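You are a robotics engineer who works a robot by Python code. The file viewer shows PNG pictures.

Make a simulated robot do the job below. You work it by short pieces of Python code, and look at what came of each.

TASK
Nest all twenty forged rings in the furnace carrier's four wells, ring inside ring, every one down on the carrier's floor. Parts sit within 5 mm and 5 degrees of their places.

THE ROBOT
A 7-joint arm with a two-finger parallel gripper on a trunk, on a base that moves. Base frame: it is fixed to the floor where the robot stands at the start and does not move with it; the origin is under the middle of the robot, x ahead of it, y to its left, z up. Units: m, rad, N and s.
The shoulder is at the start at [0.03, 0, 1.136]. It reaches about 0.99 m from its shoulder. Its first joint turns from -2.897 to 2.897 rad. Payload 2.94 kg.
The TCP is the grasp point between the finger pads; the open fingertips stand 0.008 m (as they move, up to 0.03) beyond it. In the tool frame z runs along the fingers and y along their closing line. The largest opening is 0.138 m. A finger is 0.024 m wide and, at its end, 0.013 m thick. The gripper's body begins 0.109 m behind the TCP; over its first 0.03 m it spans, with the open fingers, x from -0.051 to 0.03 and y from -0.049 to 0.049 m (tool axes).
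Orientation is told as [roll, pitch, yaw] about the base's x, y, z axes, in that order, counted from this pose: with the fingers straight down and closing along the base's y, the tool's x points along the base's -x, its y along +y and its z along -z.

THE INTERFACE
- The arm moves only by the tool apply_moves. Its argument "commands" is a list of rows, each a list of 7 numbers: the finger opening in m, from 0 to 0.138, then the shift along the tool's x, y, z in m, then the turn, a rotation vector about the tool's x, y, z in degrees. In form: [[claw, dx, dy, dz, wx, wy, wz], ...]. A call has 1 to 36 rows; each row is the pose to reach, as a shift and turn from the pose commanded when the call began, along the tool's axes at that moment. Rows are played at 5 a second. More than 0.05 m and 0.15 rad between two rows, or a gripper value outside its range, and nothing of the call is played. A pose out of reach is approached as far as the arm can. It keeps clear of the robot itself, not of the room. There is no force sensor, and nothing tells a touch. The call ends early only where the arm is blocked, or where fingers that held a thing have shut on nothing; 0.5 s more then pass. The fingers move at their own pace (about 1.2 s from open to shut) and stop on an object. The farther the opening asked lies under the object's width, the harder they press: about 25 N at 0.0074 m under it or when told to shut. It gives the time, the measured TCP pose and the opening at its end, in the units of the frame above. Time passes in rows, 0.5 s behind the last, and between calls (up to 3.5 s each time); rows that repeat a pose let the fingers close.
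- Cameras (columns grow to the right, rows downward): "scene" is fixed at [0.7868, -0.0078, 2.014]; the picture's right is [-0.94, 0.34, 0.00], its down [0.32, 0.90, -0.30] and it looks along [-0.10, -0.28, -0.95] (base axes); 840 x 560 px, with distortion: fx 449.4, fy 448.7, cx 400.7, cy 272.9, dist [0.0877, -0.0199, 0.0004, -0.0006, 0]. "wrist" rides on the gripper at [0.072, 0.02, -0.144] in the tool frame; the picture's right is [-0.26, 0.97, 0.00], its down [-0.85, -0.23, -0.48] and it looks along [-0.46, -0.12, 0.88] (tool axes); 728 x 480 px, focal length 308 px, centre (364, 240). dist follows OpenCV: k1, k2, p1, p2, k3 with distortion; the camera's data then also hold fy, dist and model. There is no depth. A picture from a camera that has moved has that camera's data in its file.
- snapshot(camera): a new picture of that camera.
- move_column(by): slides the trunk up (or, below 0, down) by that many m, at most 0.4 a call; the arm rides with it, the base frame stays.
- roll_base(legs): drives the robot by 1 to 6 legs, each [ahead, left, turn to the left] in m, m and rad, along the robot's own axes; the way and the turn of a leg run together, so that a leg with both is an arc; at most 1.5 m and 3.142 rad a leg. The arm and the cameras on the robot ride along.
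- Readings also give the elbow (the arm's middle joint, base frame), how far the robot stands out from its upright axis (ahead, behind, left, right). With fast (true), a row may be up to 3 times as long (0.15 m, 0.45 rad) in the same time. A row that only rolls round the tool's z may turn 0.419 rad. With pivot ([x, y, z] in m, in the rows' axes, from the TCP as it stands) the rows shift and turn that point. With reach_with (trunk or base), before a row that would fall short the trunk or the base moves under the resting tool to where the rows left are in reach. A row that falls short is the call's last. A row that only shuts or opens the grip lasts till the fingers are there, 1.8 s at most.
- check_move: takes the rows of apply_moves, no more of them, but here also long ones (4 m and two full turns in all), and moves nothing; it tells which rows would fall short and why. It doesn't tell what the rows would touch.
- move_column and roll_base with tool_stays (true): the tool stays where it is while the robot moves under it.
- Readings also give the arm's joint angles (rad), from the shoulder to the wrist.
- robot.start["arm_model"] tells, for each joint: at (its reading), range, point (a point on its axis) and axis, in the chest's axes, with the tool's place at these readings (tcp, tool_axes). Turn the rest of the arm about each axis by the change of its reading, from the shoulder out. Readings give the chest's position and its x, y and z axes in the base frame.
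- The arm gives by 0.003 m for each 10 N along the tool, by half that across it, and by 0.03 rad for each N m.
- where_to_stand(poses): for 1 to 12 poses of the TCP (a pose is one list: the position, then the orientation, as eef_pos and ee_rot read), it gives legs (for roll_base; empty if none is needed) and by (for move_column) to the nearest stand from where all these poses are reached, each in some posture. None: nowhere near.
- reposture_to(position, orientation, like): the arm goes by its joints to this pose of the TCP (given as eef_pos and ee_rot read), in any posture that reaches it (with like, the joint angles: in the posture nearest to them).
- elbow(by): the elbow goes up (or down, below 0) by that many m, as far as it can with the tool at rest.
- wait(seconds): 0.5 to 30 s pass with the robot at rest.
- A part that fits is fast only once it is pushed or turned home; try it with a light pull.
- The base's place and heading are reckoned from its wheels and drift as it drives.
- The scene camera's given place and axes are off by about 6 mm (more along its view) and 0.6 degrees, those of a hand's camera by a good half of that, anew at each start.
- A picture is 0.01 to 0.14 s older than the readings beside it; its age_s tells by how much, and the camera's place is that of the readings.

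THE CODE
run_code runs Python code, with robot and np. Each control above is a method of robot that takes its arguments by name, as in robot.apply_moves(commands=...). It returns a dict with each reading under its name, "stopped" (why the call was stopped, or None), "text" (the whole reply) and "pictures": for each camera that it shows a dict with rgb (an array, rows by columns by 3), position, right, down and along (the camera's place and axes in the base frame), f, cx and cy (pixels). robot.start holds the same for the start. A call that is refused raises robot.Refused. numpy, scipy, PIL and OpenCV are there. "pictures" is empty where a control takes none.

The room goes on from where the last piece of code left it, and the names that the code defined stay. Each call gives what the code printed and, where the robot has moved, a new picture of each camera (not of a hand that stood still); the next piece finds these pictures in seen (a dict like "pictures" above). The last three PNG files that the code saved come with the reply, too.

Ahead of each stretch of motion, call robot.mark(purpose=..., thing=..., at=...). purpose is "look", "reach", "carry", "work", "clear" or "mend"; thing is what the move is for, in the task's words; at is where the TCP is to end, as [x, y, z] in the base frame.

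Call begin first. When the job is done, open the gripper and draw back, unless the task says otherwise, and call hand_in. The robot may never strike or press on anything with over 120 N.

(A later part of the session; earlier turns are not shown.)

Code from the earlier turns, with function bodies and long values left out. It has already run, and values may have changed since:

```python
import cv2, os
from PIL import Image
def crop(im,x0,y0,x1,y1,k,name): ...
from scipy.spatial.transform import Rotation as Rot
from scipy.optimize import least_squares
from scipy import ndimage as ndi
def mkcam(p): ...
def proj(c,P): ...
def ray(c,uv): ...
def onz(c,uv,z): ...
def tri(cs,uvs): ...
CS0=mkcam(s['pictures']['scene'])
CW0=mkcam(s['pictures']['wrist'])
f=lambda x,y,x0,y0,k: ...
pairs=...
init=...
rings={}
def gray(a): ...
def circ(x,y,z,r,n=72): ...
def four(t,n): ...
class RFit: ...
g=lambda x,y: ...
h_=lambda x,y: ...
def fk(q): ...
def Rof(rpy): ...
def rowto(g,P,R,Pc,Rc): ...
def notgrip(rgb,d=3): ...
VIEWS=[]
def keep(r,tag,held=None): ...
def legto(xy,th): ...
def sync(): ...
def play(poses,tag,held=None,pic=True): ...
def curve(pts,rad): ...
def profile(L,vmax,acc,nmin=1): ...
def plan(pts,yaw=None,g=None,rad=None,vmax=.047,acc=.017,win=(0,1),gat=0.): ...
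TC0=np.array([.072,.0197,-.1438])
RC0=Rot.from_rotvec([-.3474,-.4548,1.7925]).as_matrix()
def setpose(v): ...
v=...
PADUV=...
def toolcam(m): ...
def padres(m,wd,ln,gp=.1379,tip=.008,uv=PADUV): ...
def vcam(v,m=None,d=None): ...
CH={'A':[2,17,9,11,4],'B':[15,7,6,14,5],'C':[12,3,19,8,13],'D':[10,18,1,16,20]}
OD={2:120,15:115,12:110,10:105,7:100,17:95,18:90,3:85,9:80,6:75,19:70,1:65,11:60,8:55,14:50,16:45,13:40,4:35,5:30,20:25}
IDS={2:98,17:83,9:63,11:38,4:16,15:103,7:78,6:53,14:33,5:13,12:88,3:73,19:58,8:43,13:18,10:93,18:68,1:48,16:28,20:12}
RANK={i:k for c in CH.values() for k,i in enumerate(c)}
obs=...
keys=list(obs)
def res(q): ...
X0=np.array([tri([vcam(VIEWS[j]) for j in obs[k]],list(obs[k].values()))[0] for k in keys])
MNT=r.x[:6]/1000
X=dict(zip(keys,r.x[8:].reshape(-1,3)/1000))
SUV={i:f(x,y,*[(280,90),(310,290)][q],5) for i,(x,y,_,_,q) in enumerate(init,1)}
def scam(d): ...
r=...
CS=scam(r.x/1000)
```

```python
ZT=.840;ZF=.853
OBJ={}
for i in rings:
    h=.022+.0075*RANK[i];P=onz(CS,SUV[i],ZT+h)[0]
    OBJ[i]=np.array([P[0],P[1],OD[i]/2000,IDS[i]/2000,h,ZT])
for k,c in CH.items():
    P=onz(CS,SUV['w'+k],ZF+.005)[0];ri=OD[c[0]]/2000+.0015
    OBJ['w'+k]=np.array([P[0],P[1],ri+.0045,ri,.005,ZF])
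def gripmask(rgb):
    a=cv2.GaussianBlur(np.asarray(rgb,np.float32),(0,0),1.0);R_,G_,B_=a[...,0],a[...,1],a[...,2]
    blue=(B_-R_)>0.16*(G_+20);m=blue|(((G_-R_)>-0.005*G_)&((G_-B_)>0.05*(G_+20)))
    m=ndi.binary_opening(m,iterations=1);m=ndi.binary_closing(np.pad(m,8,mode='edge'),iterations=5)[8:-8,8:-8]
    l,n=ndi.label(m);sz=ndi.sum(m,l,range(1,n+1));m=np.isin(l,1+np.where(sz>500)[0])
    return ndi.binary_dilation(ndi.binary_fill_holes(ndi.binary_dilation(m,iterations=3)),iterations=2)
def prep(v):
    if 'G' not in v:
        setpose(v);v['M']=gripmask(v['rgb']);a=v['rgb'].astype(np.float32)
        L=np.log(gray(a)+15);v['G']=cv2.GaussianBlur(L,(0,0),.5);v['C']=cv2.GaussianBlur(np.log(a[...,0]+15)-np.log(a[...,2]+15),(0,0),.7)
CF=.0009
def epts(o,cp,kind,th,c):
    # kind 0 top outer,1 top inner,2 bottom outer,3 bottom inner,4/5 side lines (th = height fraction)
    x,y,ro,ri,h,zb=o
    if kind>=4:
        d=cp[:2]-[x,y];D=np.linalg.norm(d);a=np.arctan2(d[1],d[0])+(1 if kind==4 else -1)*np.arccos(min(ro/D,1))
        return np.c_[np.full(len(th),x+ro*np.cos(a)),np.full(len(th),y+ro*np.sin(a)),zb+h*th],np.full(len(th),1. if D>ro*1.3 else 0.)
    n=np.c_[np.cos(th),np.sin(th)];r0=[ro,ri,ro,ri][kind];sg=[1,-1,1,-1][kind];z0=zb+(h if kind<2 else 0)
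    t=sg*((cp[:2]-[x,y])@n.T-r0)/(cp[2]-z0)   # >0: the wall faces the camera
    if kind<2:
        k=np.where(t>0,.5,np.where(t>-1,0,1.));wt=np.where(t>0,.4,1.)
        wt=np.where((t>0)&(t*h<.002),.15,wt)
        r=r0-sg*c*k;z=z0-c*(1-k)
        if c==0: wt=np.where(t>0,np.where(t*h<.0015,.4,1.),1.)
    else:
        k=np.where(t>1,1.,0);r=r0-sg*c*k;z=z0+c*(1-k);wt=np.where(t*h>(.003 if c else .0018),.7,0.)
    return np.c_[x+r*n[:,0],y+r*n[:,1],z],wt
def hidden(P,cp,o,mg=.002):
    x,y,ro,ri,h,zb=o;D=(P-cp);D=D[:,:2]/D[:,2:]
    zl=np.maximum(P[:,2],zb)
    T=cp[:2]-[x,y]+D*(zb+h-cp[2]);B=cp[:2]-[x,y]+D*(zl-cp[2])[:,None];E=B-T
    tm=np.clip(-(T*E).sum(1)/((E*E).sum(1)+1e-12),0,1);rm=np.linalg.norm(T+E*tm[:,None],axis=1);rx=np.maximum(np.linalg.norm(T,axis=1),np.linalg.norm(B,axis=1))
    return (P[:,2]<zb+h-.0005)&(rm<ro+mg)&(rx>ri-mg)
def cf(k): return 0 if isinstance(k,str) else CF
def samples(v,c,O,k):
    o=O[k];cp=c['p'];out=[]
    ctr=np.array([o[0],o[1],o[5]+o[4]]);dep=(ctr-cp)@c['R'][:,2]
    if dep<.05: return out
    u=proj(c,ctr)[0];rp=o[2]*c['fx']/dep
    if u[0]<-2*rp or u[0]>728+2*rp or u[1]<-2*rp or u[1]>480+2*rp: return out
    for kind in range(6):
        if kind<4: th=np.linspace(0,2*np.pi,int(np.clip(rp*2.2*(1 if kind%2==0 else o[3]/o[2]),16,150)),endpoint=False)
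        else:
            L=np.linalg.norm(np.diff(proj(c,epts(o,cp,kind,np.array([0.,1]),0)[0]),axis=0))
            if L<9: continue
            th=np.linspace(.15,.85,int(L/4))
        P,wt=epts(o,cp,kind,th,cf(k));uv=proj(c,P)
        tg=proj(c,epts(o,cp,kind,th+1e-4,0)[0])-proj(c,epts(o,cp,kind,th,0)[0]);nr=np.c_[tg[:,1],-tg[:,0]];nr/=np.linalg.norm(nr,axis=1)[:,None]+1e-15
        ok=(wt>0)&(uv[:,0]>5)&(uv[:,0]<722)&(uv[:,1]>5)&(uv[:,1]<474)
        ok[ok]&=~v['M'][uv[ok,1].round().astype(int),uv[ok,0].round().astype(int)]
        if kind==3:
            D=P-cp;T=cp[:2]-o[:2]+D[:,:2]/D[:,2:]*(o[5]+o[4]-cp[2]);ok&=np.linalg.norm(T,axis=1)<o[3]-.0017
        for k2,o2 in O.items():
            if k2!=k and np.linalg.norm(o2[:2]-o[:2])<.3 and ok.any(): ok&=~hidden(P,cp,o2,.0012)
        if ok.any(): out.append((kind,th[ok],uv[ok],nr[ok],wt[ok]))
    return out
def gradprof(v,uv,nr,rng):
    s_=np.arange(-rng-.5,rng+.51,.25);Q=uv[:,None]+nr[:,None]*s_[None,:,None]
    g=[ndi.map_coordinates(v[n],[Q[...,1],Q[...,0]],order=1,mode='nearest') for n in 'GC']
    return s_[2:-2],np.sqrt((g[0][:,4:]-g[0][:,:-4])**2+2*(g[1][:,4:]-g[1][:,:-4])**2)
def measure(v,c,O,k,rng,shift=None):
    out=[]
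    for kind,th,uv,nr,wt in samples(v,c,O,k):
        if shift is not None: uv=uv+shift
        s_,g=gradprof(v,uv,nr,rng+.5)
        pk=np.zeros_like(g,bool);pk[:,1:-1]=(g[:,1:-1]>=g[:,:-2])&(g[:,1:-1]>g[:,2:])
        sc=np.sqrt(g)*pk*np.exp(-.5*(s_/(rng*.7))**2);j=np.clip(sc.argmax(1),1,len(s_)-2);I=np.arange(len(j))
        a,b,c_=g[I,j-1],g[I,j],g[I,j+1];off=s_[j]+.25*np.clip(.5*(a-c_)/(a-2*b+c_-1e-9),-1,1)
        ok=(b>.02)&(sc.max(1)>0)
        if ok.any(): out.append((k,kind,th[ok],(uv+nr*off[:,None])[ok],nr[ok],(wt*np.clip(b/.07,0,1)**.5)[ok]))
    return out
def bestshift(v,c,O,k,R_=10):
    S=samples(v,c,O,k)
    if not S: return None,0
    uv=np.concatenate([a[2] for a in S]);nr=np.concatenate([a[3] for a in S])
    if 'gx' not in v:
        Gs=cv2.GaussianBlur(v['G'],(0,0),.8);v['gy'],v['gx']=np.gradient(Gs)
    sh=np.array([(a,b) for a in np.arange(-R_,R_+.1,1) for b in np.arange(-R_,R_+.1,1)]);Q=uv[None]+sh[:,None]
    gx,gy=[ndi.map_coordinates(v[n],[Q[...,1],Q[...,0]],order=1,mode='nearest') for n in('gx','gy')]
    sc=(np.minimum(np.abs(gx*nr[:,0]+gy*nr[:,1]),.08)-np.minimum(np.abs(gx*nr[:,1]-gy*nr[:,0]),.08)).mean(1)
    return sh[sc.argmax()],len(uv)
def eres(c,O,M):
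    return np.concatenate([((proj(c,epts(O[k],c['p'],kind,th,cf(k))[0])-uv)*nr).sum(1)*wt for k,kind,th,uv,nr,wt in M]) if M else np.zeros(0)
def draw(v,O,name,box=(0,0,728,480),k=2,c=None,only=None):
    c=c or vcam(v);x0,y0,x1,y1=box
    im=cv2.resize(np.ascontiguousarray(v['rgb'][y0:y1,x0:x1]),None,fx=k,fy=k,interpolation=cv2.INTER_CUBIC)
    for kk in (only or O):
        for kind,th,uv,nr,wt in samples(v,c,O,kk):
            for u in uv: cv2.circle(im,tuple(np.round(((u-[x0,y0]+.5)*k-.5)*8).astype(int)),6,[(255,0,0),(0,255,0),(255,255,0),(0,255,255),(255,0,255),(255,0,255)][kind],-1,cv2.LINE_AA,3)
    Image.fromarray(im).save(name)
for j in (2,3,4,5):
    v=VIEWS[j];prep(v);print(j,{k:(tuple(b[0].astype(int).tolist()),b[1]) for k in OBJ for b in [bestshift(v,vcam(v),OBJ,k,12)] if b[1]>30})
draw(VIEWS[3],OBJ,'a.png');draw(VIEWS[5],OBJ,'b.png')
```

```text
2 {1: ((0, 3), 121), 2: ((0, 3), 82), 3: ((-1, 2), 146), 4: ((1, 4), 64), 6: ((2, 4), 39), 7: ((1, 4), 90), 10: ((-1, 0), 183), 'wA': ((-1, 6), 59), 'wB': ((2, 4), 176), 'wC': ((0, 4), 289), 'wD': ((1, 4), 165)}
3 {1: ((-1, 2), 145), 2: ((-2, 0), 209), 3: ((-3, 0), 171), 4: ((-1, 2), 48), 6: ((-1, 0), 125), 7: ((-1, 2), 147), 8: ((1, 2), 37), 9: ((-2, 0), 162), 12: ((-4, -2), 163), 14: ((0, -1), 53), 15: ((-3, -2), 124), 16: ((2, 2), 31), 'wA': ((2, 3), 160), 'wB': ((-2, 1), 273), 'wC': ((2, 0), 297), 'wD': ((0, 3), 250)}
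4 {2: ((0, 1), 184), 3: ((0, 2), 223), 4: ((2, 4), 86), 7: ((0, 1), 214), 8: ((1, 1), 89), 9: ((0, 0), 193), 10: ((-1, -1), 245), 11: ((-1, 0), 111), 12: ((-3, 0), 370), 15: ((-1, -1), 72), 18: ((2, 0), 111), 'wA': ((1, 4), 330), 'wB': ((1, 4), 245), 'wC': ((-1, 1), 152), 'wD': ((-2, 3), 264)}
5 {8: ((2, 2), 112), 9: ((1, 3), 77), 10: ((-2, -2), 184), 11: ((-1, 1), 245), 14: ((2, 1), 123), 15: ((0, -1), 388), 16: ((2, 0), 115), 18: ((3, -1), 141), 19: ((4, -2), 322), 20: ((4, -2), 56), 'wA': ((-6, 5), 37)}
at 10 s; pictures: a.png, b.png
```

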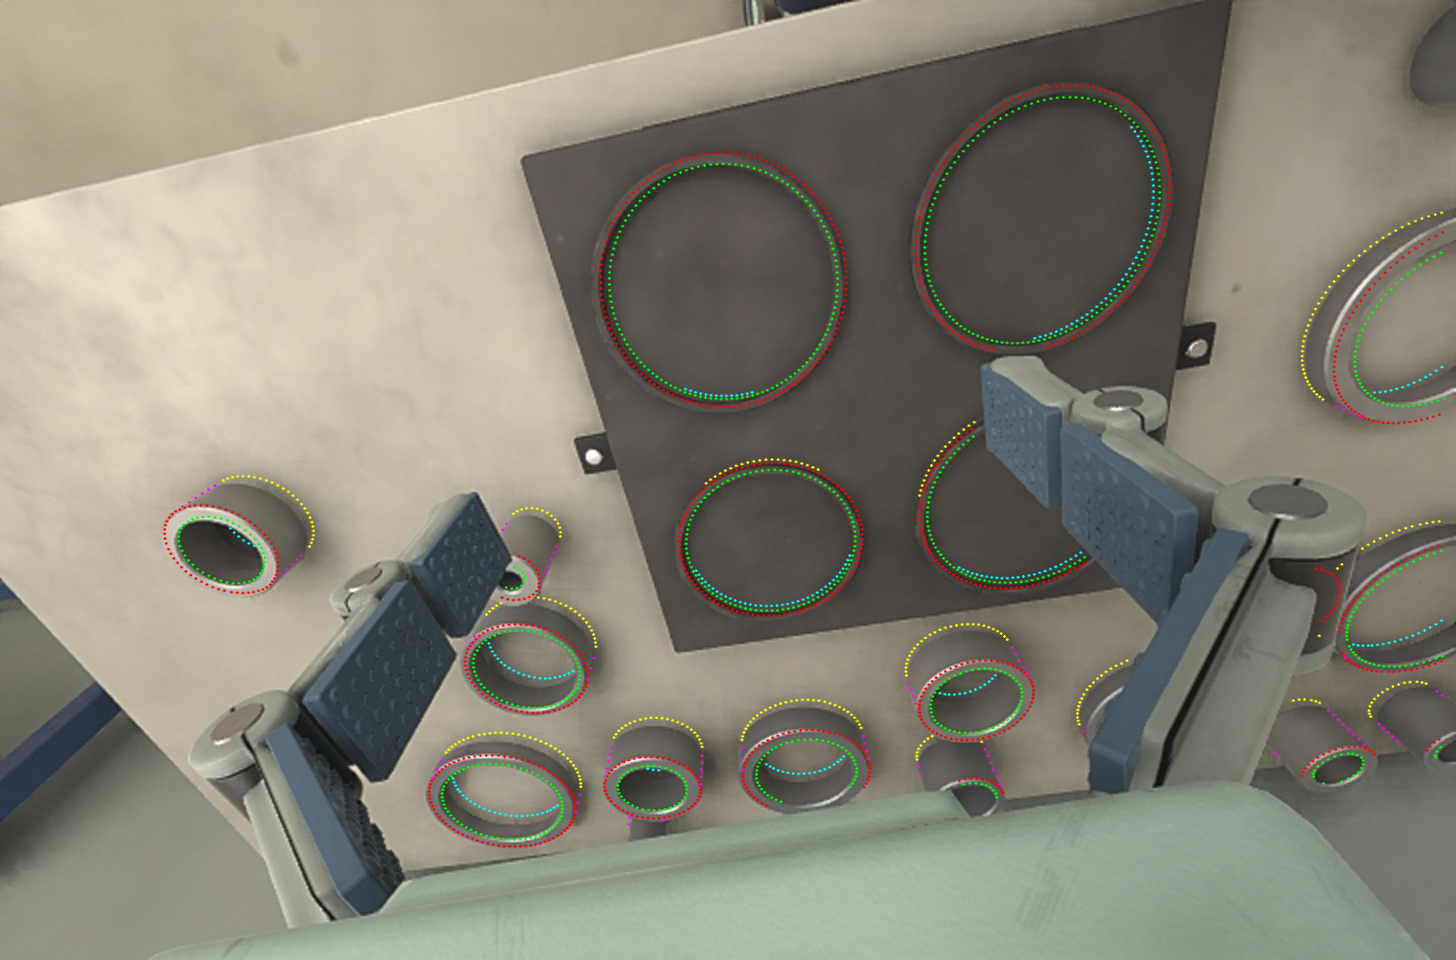

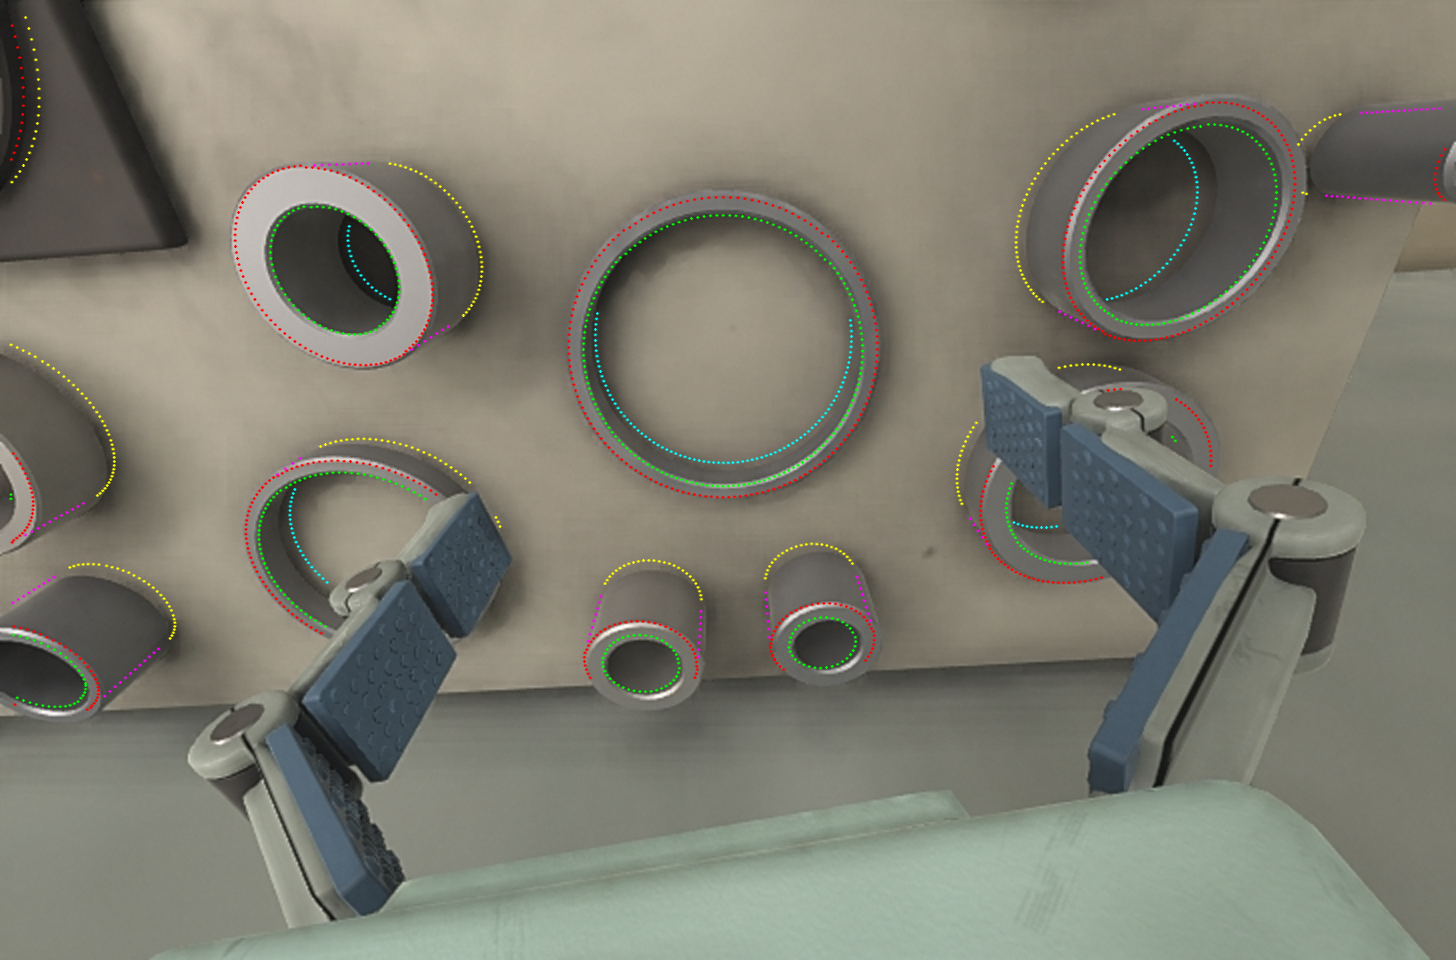

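```python
for i in rings: OBJ[i][4]-=.007;OBJ[i][5]=.847
for k in CH:
    P=onz(CS,SUV['w'+k],.8635)[0];OBJ['w'+k][:2]=P[:2];OBJ['w'+k][4:]=[.005,.8585]
PRI={k:o.copy() for k,o in OBJ.items()}
def BA(js,rng,useshift=False,its=3):
    global MNT
    ks=list(OBJ);nv=len(js);MS={}
    for j in js:
        v=VIEWS[j];prep(v);c=vcam(v);O={k:OBJ[k] for k in v.get('present',ks)}
        for k in O:
            sh=None
            if useshift:
                sh,n=bestshift(v,c,O,k,7)
                if n<50: continue
            M=measure(v,c,O,k,rng,sh)
            if M: MS[j,k]=M
    # layout: mount 6, ZT, ZF, rimh, views 6 each, objects 5 each
    N=9+6*nv+5*len(ks);x=np.zeros(N);x[:6]=MNT;x[6]=OBJ[1][5];x[7]=OBJ['wA'][5];x[8]=OBJ['wA'][4]
    x0=np.zeros(N);sg=np.ones(N);sg[:3]=.0035;sg[3:6]=.006;x0[6:9]=x[6:9];sg[6:9]=.01
    iv={j:np.arange(9+6*a,15+6*a) for a,j in enumerate(js)};io={}
    for j in js: x[iv[j]]=VIEWS[j].get('d',np.zeros(6));sg[iv[j]]=VIEWS[j].get('sg',[.001,.001,.0005,.0015,.0015,.0015])
    for a,k in enumerate(ks):
        b=9+6*nv+5*a;x[b:b+5]=OBJ[k][:5];x0[b:b+5]=PRI[k][:5];sg[b:b+5]=[.005,.005,.0007,.0007,.003]
        io[k]=np.array([b,b+1,b+2,b+3,8,7]) if isinstance(k,str) else np.array([b,b+1,b+2,b+3,b+4,6])
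    for it in range(its):
        H=np.diag(1/sg**2);g=(x-x0)/sg**2;allr=[]
        r0=padres(x[:6],.0231,.0334)/.8;J=np.array([(padres(x[:6]+1e-6*e,.0231,.0334)/.8-r0)/1e-6 for e in np.eye(6)]).T;H[:6,:6]+=J.T@J;g[:6]+=J.T@r0
        cams={j:[vcam(VIEWS[j],x[:6]+e[:6],x[iv[j]]+e[6:]) for e in np.r_[np.zeros((1,12)),np.eye(12)*1e-6]] for j in js}
        for (j,k),M in MS.items():
            o=x[io[k]];r0=eres(cams[j][0],{k:o},M);allr.append(r0)
            J=np.array([eres(c,{k:o},M)-r0 for c in cams[j][1:]]+[eres(cams[j][0],{k:o+1e-6*e},M)-r0 for e in np.eye(6)]).T/1e-6
            W=1/(1+(r0/.35)**2)/1.0**2;I=np.r_[np.arange(6),iv[j],io[k]]
            H[np.ix_(I,I)]+=J.T@(J*W[:,None]);g[I]+=J.T@(W*r0)
        x-=np.linalg.solve(H,g)
    MNT=x[:6].copy();sd=np.sqrt(np.diag(np.linalg.inv(H)))
    for j in js: VIEWS[j]['d']=x[iv[j]].copy()
    for k in ks: OBJ[k]=x[io[k]].copy()
    a=np.concatenate(allr);print('n',len(a),'mad',np.median(np.abs(a)).round(3),'mnt',MNT*1000,'sd',sd[:7]*1000,'Z',x[6:9])
    return {k:sd[io[k]] for k in ks}
def show(sd):
    for n,c in CH.items():
        for k in ['w'+n]+c:
            o=OBJ[k]*1000;print(k,'xy %.1f %.1f OD %.1f ID %.1f h %.1f'%(o[0],o[1],2*o[2],2*o[3],o[4]),'sd',np.round(sd[k][:5]*1000,2))
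js=[2,3,4,5]
BA(js,3,True);BA(js,3,True);BA(js,2.5);BA(js,2);BA(js,1.5);sd=BA(js,1.5);show(sd)
for j in js: print(VIEWS[j]['d']*1000)
draw(VIEWS[4],OBJ,'a.png');draw(VIEWS[5],OBJ,'b.png')
```

```text
n 8237 mad 0.301 mnt [ 1.0231  0.4458  2.6807 -3.4174  8.4156  1.4147] sd [0.2466 0.2431 0.2766 0.9557 1.206  1.3852 0.5956] Z [0.8471 0.8588 0.0044]
n 8203 mad 0.236 mnt [ 1.0422  0.4776  2.6949 -3.1672  8.2838  1.3062] sd [0.2441 0.2415 0.2759 0.9433 1.1782 1.3827 0.5909] Z [0.8474 0.8589 0.0042]
n 8481 mad 0.205 mnt [ 1.0594  0.4637  2.704  -3.3073  8.1331  1.3946] sd [0.2397 0.2383 0.2746 0.9213 1.1277 1.3676 0.5799] Z [0.8476 0.8592 0.0043]
n 8486 mad 0.194 mnt [ 1.0824  0.4588  2.7167 -3.3251  7.9545  1.3696] sd [0.2382 0.2379 0.2741 0.9173 1.1096 1.3669 0.5779] Z [0.8477 0.8593 0.0044]
n 8435 mad 0.184 mnt [ 1.1083  0.473   2.735  -3.2456  7.7432  1.3871] sd [0.2374 0.2378 0.2739 0.9151 1.1006 1.3664 0.5766] Z [0.8478 0.8594 0.0045]
n 8450 mad 0.183 mnt [ 1.1477  0.5061  2.7623 -3.0947  7.427   1.4706] sd [0.2318 0.2359 0.2727 0.9121 1.0344 1.3604 0.5752] Z [0.8479 0.8595 0.0045]
wA xy 596.7 -299.6 OD 133.0 ID 123.9 h 4.5 sd [0.5  0.47 0.13 0.13 0.15]
2 xy 751.0 -743.2 OD 121.3 ID 97.3 h 14.3 sd [0.93 0.89 0.29 0.27 0.35]
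17 xy 613.6 86.2 OD 95.1 ID 83.0 h 22.5 sd [1.66 1.26 0.69 0.7  3.  ]
9 xy 737.4 -355.8 OD 81.4 ID 63.0 h 30.7 sd [0.61 0.55 0.16 0.2  0.29]
11 xy 703.9 -161.3 OD 60.3 ID 38.6 h 39.6 sd [0.59 0.55 0.11 0.11 0.29]
4 xy 528.6 -604.7 OD 36.3 ID 15.0 h 46.9 sd [0.64 0.66 0.15 0.3  0.4 ]
wB xy 418.4 -433.6 OD 125.9 ID 118.6 h 4.5 sd [0.52 0.53 0.13 0.13 0.15]
15 xy 763.9 -51.1 OD 116.2 ID 102.8 h 13.3 sd [0.7  0.66 0.16 0.14 0.34]
7 xy 783.9 -492.3 OD 101.6 ID 77.7 h 22.1 sd [0.76 0.64 0.22 0.24 0.37]
6 xy 754.2 -606.5 OD 76.3 ID 52.6 h 30.5 sd [1.01 0.78 0.34 0.39 0.7 ]
14 xy 884.2 -111.5 OD 52.0 ID 32.3 h 37.9 sd [0.86 0.71 0.22 0.26 0.43]
5 xy 825.9 -648.2 OD 30.0 ID 13.0 h 45.0 sd [2.88 2.86 0.69 0.7  3.  ]
wC xy 438.5 -278.6 OD 122.9 ID 113.9 h 4.5 sd [0.49 0.49 0.12 0.11 0.15]
12 xy 553.2 -80.7 OD 112.3 ID 88.0 h 13.5 sd [0.58 0.61 0.17 0.13 0.35]
3 xy 616.4 -649.1 OD 86.8 ID 72.8 h 22.3 sd [0.71 0.69 0.18 0.19 0.31]
19 xy 745.6 100.1 OD 71.9 ID 57.8 h 29.7 sd [0.81 0.87 0.16 0.13 0.39]
8 xy 835.1 -377.4 OD 56.0 ID 42.2 h 38.5 sd [0.74 0.67 0.17 0.32 0.36]
13 xy 426.6 -82.3 OD 40.0 ID 18.0 h 45.0 sd [5.  5.  0.7 0.7 3. ]
wD xy 575.8 -458.0 OD 118.1 ID 108.6 h 4.5 sd [0.54 0.51 0.14 0.12 0.15]
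10 xy 822.4 -223.6 OD 106.6 ID 92.6 h 14.1 sd [0.7  0.6  0.19 0.17 0.25]
18 xy 843.8 85.5 OD 92.0 ID 67.6 h 22.0 sd [0.92 0.9  0.2  0.23 0.41]
1 xy 464.1 -771.6 OD 66.2 ID 47.6 h 30.6 sd [0.8  0.86 0.22 0.25 0.51]
16 xy 887.5 -31.3 OD 46.9 ID 27.5 h 37.8 sd [0.94 0.76 0.2  0.28 0.51]
20 xy 738.9 171.5 OD 26.2 ID 12.0 h 45.6 sd [0.89 1.1  0.14 0.7  0.78]
[-0.6718  0.9799  0.1851 -0.0637 -1.0084  0.2347]
[ 1.9574  1.401  -0.0085 -0.2914 -2.1239  0.9675]
[ 0.2172 -0.0493  0.3309 -0.1617  1.8895 -0.5358]
[-1.1249 -1.4999 -0.4774  0.0001  1.3953 -0.7049]
at 10 s; pictures: a.png, b.png
```

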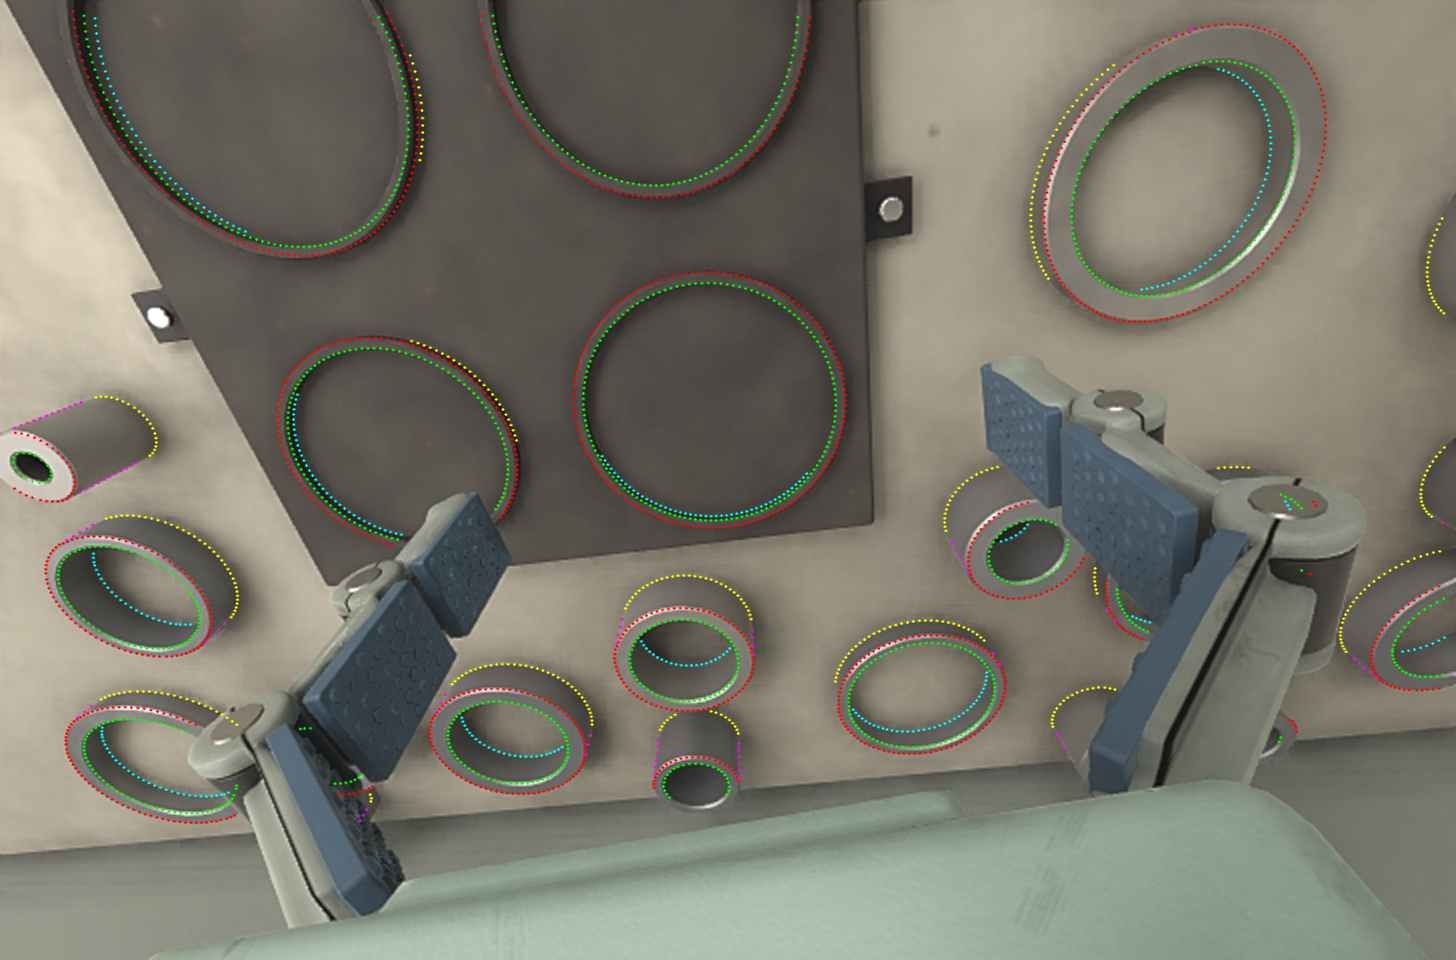

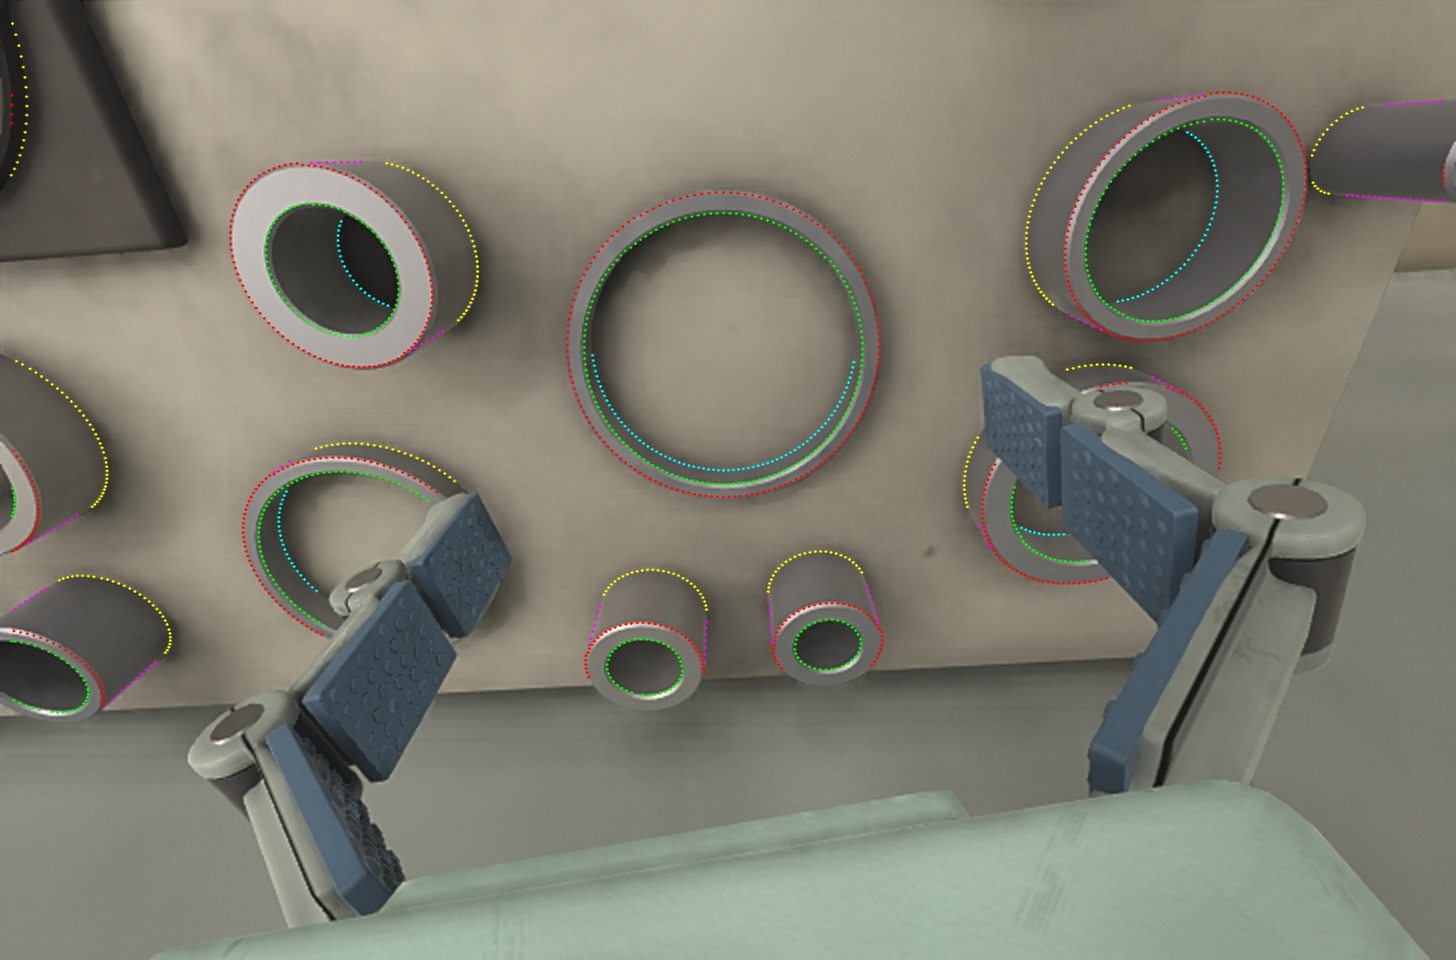

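```python
def prep(v,force=False):
    if 'G' not in v or force:
        setpose(v);v['M']=gripmask(v['rgb']);a=v['rgb'].astype(np.float32)
        L=np.log(gray(a)+15);v['G']=cv2.GaussianBlur(L,(0,0),.5)
        v['L']=cv2.GaussianBlur(gray(a),(0,0),.5);v['C']=cv2.GaussianBlur(a[...,0]-a[...,2],(0,0),.6).astype(float)
        v['Ls']=ndi.spline_filter(v['L']);v['Cs']=ndi.spline_filter(v['C'])
def gradprof(v,uv,nr,rng):
    s_=np.arange(-rng-.5,rng+.51,.25);Q=uv[:,None]+nr[:,None]*s_[None,:,None]
    g=[ndi.map_coordinates(v[n],[Q[...,1],Q[...,0]],order=3,prefilter=False,mode='nearest') for n in ('Ls','Cs')]
    return s_[2:-2],np.sqrt((g[0][:,4:]-g[0][:,:-4])**2+2*(g[1][:,4:]-g[1][:,:-4])**2)/(g[0].mean(1)[:,None]+15)
for j in js: prep(VIEWS[j],True)
def polar(v,o,name=None,c=None,z=None,span=.008,k=1):
    c=c or vcam(v);rr=np.arange(o[3]-span,o[2]+span,.0001)[::-1];th=np.radians(np.arange(0,360,.3))
    Rr,T=np.meshgrid(rr,th,indexing='ij');uv=proj(c,np.c_[o[0]+(Rr*np.cos(T)).ravel(),o[1]+(Rr*np.sin(T)).ravel(),np.full(Rr.size,o[4]+o[5] if z is None else z)]).astype(np.float32)
    im=cv2.remap(v['rgb'],uv[:,0].reshape(Rr.shape),uv[:,1].reshape(Rr.shape),cv2.INTER_CUBIC)
    im=np.clip(im*float(k),0,255).astype(np.uint8)
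    for r_ in o[2:4]: im[np.abs(rr-r_).argmin(),::6]=(255,0,0)
    if name: Image.fromarray(im).save(name)
    return im
Image.fromarray(np.vstack([polar(VIEWS[5],OBJ[k],k=1.3) for k in (15,11,19)]+[polar(VIEWS[4],OBJ[12],k=1.3)])).save('a.png')
Image.fromarray(np.vstack([polar(VIEWS[j],OBJ[k],k=2.2) for j,k in ((3,'wB'),(4,'wB'),(4,'wA'),(4,'wD'),(3,'wC'))])).save('b.png')
```

```text
at 10 s; pictures: a.png, b.png
```

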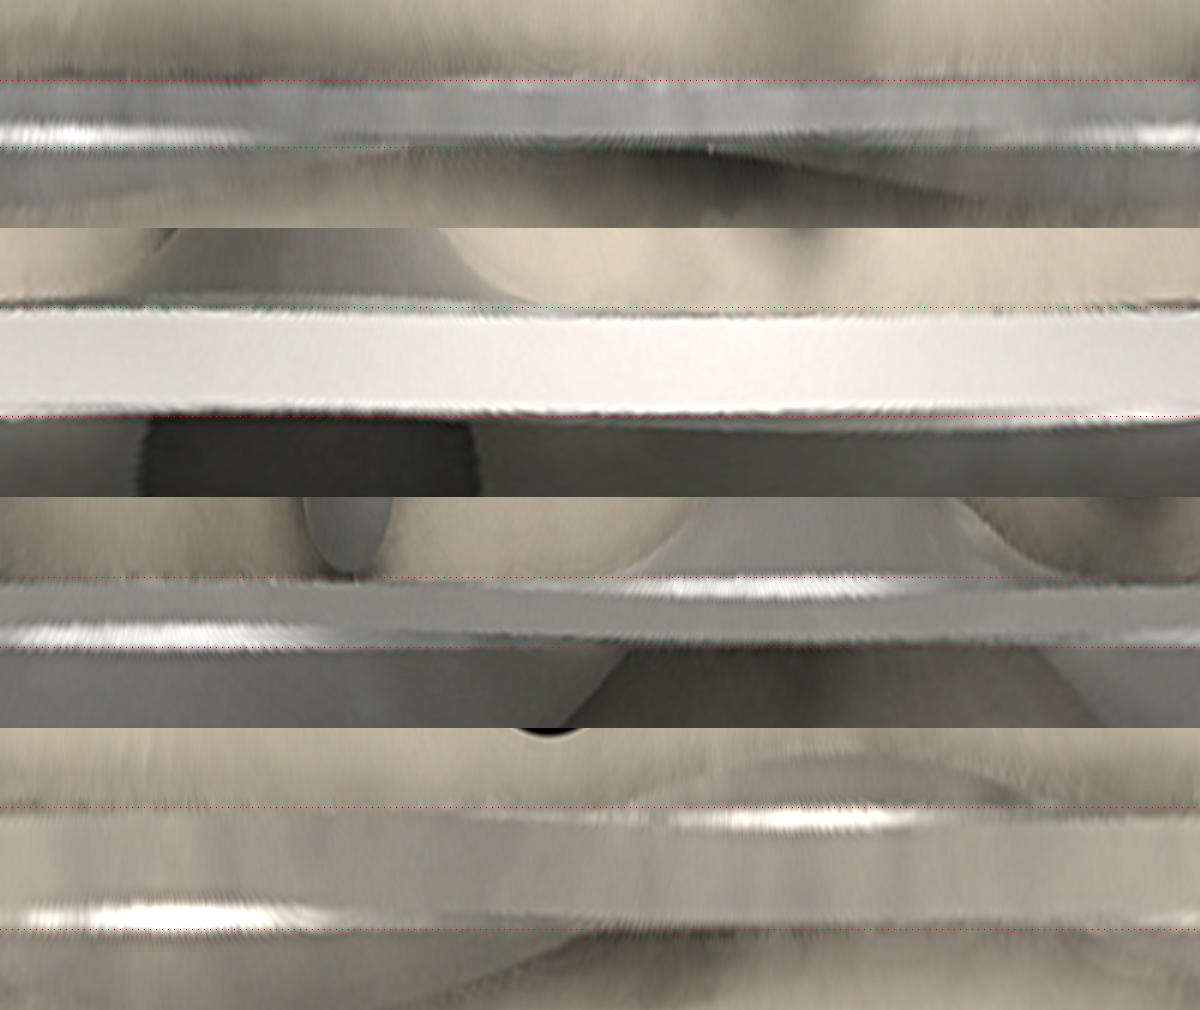

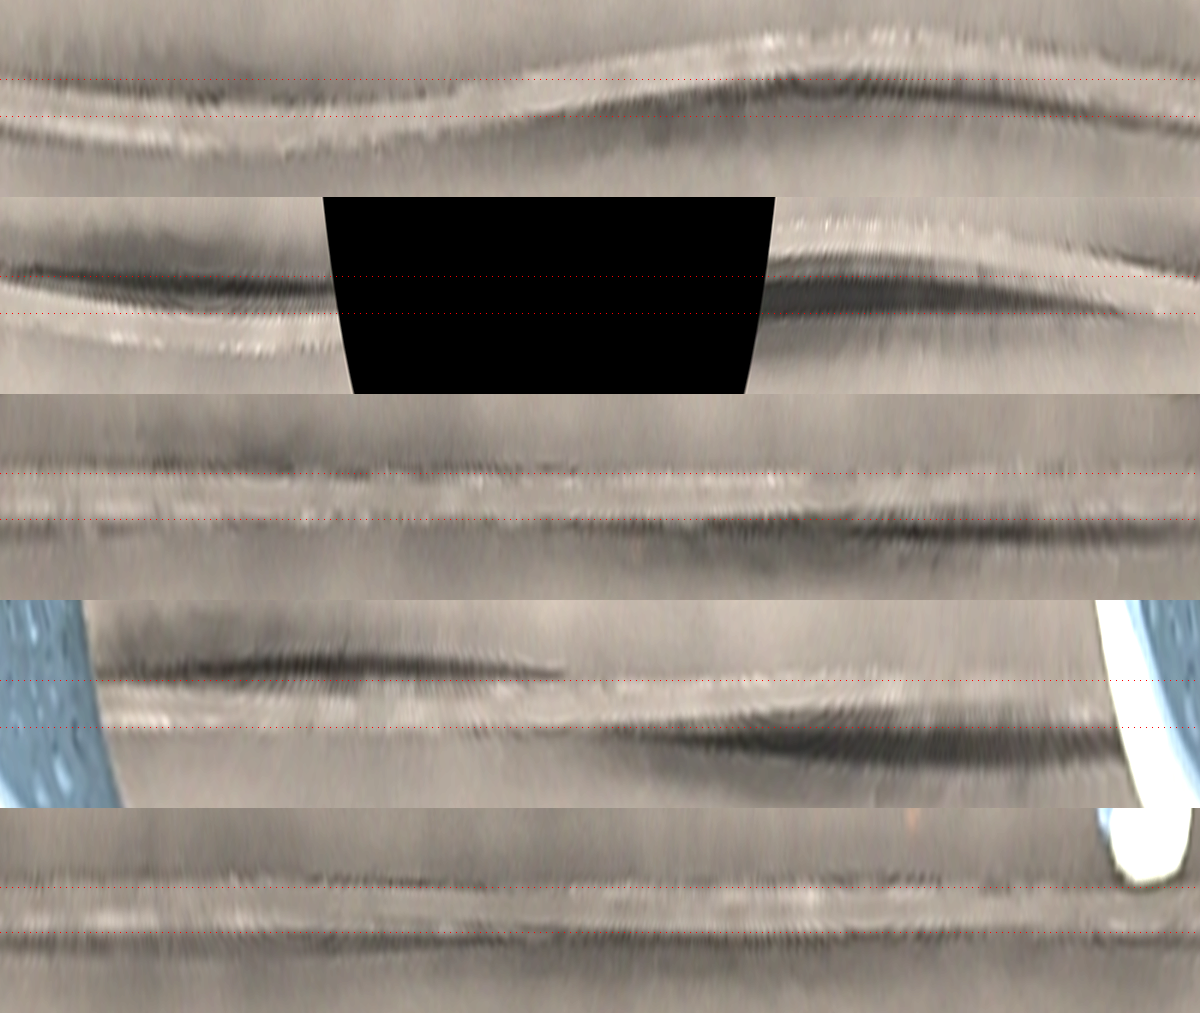

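```python
from scipy.special import ndtr
# edge response from the carrier's far edge
g_=gray(VIEWS[4]['rgb']);Y,Xx=np.mgrid[255:290,290:420];dd=(Y-(277.3+(Xx-290)*(262.3-277.3)/(433-290)));mk=np.abs(dd)<4.5
def rs(q):
    d=dd[mk]-q[0]-q[1]*(Xx[mk]-355)/100;e=ndtr(d/q[2])*(1+q[3])-q[3]*ndtr(d/q[4]);u=(Xx[mk]-355)/100
    A=np.c_[np.ones(len(d)),e,e*u,e*u*u,u,np.clip(d,0,9)];return A@np.linalg.lstsq(A,g_[Y[mk],Xx[mk]],rcond=None)[0]-g_[Y[mk],Xx[mk]]
r=least_squares(rs,[0,0,.5,.3,1.2]);print(r.x,np.std(r.fun))
```

```text
[ 0.6262 -1.0495  0.343   1.0871  0.8095] 3.7799094176851225
at 10 s; pictures: none, as the robot has not moved
```

```python
CF=.0013;CFW=.0009
def cf(k): return CFW if isinstance(k,str) else CF
def epts(o,cp,kind,th,c,lv=0):
    x,y,ro,ri,h,zb=o
    if kind>=4:
        d=cp[:2]-[x,y];D=np.linalg.norm(d);a=np.arctan2(d[1],d[0])+(1 if kind==4 else -1)*np.arccos(min(ro/D,1))
        return np.c_[np.full(len(th),x+ro*np.cos(a)),np.full(len(th),y+ro*np.sin(a)),zb+h*th],np.full(len(th),1. if D>ro*1.3 else 0.)
    n=np.c_[np.cos(th),np.sin(th)];r0=[ro,ri,ro,ri][kind];sg=[1,-1,1,-1][kind];z0=zb+(h if kind<2 else 0);one=np.ones(len(th))
    if kind<2: r=(r0-sg*c*(1-lv))*one;z=(z0-c*lv)*one;wt=one
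    else:
        t=sg*((cp[:2]-[x,y])@n.T-r0)/(cp[2]-z0)
        k=np.where(t>1,1.,0);r=r0-sg*c*k;z=z0+c*(1-k);wt=np.where(t*h>.0035,.7,0.)
    return np.c_[x+r*n[:,0],y+r*n[:,1],z],wt
def esf(d): return 1.6*ndtr(d/.62)-.6*ndtr(d/1.1)
def curves(v,c,O,k,rng,shift=None):
    if 'S3' not in v: v['S3']=[ndi.spline_filter(cv2.GaussianBlur(v['rgb'][...,i].astype(float),(0,0),.5)) for i in range(3)]
    o=O[k];cp=c['p'];cc=cf(k);out=[];ds=np.arange(-rng,rng+.01,.25)
    for kind,th,uv,nr,wt in samples(v,c,O,k):
        if kind<2:
            off=lambda kd,lv:((proj(c,epts(o,cp,kd,th,cc,lv)[0])-uv)*nr).sum(1)
            nr=nr*-np.sign(off(1-kind,0))[:,None]
            e2=np.maximum(off(kind,1),0);e3=np.maximum(off(kind+2,0),e2);f1=off(1-kind,0);f2=np.minimum(off(1-kind,1),f1)
            lo=np.full(len(th),-(rng+1.3));hi=np.where(e3-e2<2,e3,e2)+rng+1.3
            E=np.c_[0*e2,e2,e3,f1,f2];rp=np.where(e3-e2<rng+2.5,e3,e2)
        else:
            ctr=proj(c,[o[0],o[1],o[5]+(o[4]/2 if kind>3 else 0)])[0];nr=nr*(np.sign(((uv-ctr)*nr).sum(1))*(-1 if kind==3 else 1))[:,None]
            lo=np.full(len(th),-(rng+1.5));hi=-lo+.5;E=np.zeros((len(th),1));rp=E[:,0]
        if shift is not None: uv=uv+shift
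        S=lo[:,None]+(hi-lo)[:,None]*np.linspace(0,1,22);Q=uv[:,None]+nr[:,None]*S[...,None];tg=np.c_[-nr[:,1],nr[:,0]][:,None]
        I=np.stack([sum(ndi.map_coordinates(a,[(Q+tg*u)[...,1],(Q+tg*u)[...,0]],order=3,prefilter=False,mode='nearest') for u in(-1,0,1))/3 for a in v['S3']],-1)
        mean=I.mean((1,2));I=I-I.mean(1,keepdims=True)
        D=S[:,None,:]-ds[None,:,None]
        B=np.concatenate([esf(D[...,None]-E[:,None,None,:]),(np.clip(D-rp[:,None,None],0,9)*.15)[...,None]],-1);B=B-B.mean(2,keepdims=True)
        Hh=np.einsum('ndmi,ndmj->ndij',B,B)+.03*np.eye(B.shape[-1]);b=np.einsum('ndmi,nmc->ndic',B,I)
        cost=((I**2).sum((1,2))[:,None]-(np.linalg.solve(Hh,b)*b).sum((2,3)))/66
        out.append((k,kind,th,uv,nr,wt,ds,np.log(cost+.6+.004*(I**2).mean((1,2))[:,None])))
    return out
def measure(v,c,O,k,rng,shift=None):
    out=[]
    for k,kind,th,uv,nr,wt,ds,C in curves(v,c,O,k,rng,shift):
        p=np.exp(-5*(C-C.min(1,keepdims=True))-.5*(ds/(rng*.7))**2);p/=p.sum(1,keepdims=True)
        mu=p@ds;sd=np.sqrt(p@ds**2-mu**2+.2**2)
        out.append((k,kind,th,uv+nr*mu[:,None],nr,wt*.27/sd))
    return out
OBJ['wB'][:2]+=.0036*np.array([np.cos(4.45),np.sin(4.45)])
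for n in CH: o=OBJ['w'+n];o[3]-=.0003;o[2]=o[3]+.0055;o[4]=.0055;o[5]=.859
PRI={k:o.copy() for k,o in OBJ.items()}
for it in range(7):
    sd=BA(js,2 if it<2 else 1.25);PRI={k:o.copy() for k,o in OBJ.items()}
show(sd)
for j in js: print(VIEWS[j]['d']*1000)
for cc in [.0005,.0008,.001,.0012,.0015,.0018]:
    CF=CFW=cc;tot={True:[],False:[]}
    for j in (4,5):
        v=VIEWS[j]
        for k in OBJ:
            for a in curves(v,vcam(v),OBJ,k,1.25):
                if a[1]<2: tot[isinstance(k,str)]+=list(a[-1].min(1))
    print(cc,np.mean(tot[False]),np.mean(tot[True]))
CF=.0013;CFW=.0009
Image.fromarray(np.vstack([polar(VIEWS[5],OBJ[k],k=1.3) for k in (15,11,19)]+[polar(VIEWS[4],OBJ[12],k=1.3)])).save('a.png')
Image.fromarray(np.vstack([polar(VIEWS[j],OBJ[k],k=2.2) for j,k in ((3,'wB'),(4,'wB'),(4,'wA'),(4,'wD'),(3,'wC'))])).save('b.png')
```

```text
n 8318 mad 0.105 mnt [ 1.3855  0.3918  2.8422 -3.2659  5.8898  0.6189] sd [0.2347 0.2361 0.2729 0.8995 1.0647 1.364  0.5738] Z [0.8474 0.8586 0.0062]
n 8373 mad 0.093 mnt [ 1.4334  0.3765  2.8762 -3.245   5.4892  0.4336] sd [0.2333 0.2353 0.2724 0.8911 1.0465 1.3624 0.5719] Z [0.8472 0.8586 0.006 ]
n 8376 mad 0.085 mnt [ 1.4856  0.3729  2.9085 -3.1925  5.0779  0.306 ] sd [0.2301 0.233  0.2714 0.8707 1.0061 1.3593 0.5649] Z [0.847  0.8581 0.0064]
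n 8399 mad 0.079 mnt [ 1.4946  0.3742  2.9198 -3.1734  4.9774  0.288 ] sd [0.2297 0.2329 0.2712 0.8692 1.0011 1.359  0.5644] Z [0.8469 0.8579 0.0066]
n 8418 mad 0.077 mnt [ 1.4959  0.3738  2.9238 -3.1726  4.9494  0.2837] sd [0.2296 0.2329 0.2712 0.8688 1.0001 1.3589 0.5643] Z [0.8468 0.8578 0.0066]
n 8419 mad 0.077 mnt [ 1.4961  0.3736  2.9258 -3.1727  4.9376  0.283 ] sd [0.2296 0.2329 0.2712 0.8687 0.9998 1.3588 0.5643] Z [0.8468 0.8578 0.0066]
n 8422 mad 0.077 mnt [ 1.4963  0.3733  2.927  -3.1739  4.9299  0.2827] sd [0.2296 0.2328 0.2712 0.8687 0.9997 1.3587 0.5643] Z [0.8468 0.8577 0.0066]
wA xy 597.7 -299.9 OD 133.9 ID 123.8 h 6.6 sd [0.53 0.49 0.14 0.14 0.2 ]
2 xy 753.5 -745.0 OD 121.9 ID 98.3 h 15.1 sd [0.89 0.85 0.19 0.18 0.22]
17 xy 615.2 88.1 OD 95.0 ID 83.0 h 22.5 sd [1.84 1.23 0.69 0.7  3.  ]
9 xy 739.4 -356.1 OD 82.2 ID 63.1 h 31.1 sd [0.61 0.55 0.11 0.13 0.16]
11 xy 705.6 -161.2 OD 62.1 ID 38.1 h 39.1 sd [0.61 0.55 0.07 0.07 0.21]
4 xy 529.7 -606.0 OD 36.7 ID 14.7 h 47.0 sd [0.63 0.64 0.12 0.18 0.27]
wB xy 417.9 -437.9 OD 128.8 ID 118.9 h 6.6 sd [0.52 0.54 0.12 0.11 0.2 ]
15 xy 765.3 -49.9 OD 117.3 ID 103.4 h 15.1 sd [0.71 0.66 0.13 0.11 0.2 ]
7 xy 786.2 -493.1 OD 102.0 ID 78.3 h 23.1 sd [0.73 0.63 0.15 0.16 0.23]
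6 xy 756.5 -607.8 OD 76.7 ID 52.9 h 31.3 sd [0.93 0.76 0.26 0.27 0.51]
14 xy 886.6 -110.4 OD 52.2 ID 33.1 h 39.3 sd [0.84 0.71 0.17 0.15 0.28]
5 xy 824.4 -647.2 OD 29.0 ID 13.0 h 45.0 sd [3.3  3.2  0.66 0.7  3.  ]
wC xy 438.9 -279.0 OD 123.7 ID 113.9 h 6.6 sd [0.5  0.52 0.12 0.11 0.2 ]
12 xy 553.6 -80.7 OD 112.1 ID 88.4 h 15.1 sd [0.6  0.61 0.12 0.1  0.22]
3 xy 618.0 -650.6 OD 87.3 ID 73.0 h 23.0 sd [0.69 0.68 0.11 0.13 0.2 ]
19 xy 746.6 101.8 OD 72.2 ID 58.3 h 31.1 sd [0.82 0.85 0.11 0.1  0.25]
8 xy 837.7 -377.8 OD 56.4 ID 42.5 h 39.1 sd [0.73 0.66 0.16 0.21 0.24]
13 xy 426.6 -82.3 OD 40.0 ID 18.0 h 45.0 sd [5.  5.  0.7 0.7 3. ]
wD xy 576.9 -458.9 OD 119.2 ID 108.7 h 6.6 sd [0.56 0.52 0.14 0.13 0.2 ]
10 xy 824.6 -223.0 OD 107.2 ID 93.3 h 15.2 sd [0.7  0.61 0.13 0.14 0.16]
18 xy 845.3 87.7 OD 92.3 ID 68.4 h 23.1 sd [0.93 0.89 0.16 0.15 0.31]
1 xy 465.0 -773.6 OD 66.9 ID 47.8 h 30.9 sd [0.78 0.84 0.15 0.17 0.36]
16 xy 889.5 -29.8 OD 47.1 ID 28.1 h 39.3 sd [0.92 0.76 0.16 0.15 0.36]
20 xy 739.5 173.2 OD 25.8 ID 12.0 h 45.6 sd [0.9  1.12 0.16 0.7  3.  ]
[-1.5244 -0.0465  0.0655 -0.3843 -0.8387 -0.8819]
[ 1.8406  0.567  -0.0519 -0.2061 -1.6464  0.9863]
[ 0.1194 -0.259   0.198  -0.3325  1.1502 -0.1515]
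[-0.4556 -0.2772 -0.2115  0.136   1.0115  0.5418]
0.0005 2.0523706466151537 0.9613057616634807
0.0008 1.8610321707979738 0.8793077028223351
0.001 1.7159668581798313 0.7847380431242026
0.0012 1.5885238905602612 0.7266357849224999
0.0015 1.6805558664406108 0.9125383549896965
0.0018 1.9236928306039385 1.2424794578966485
at 10 s; pictures: a.png, b.png
```

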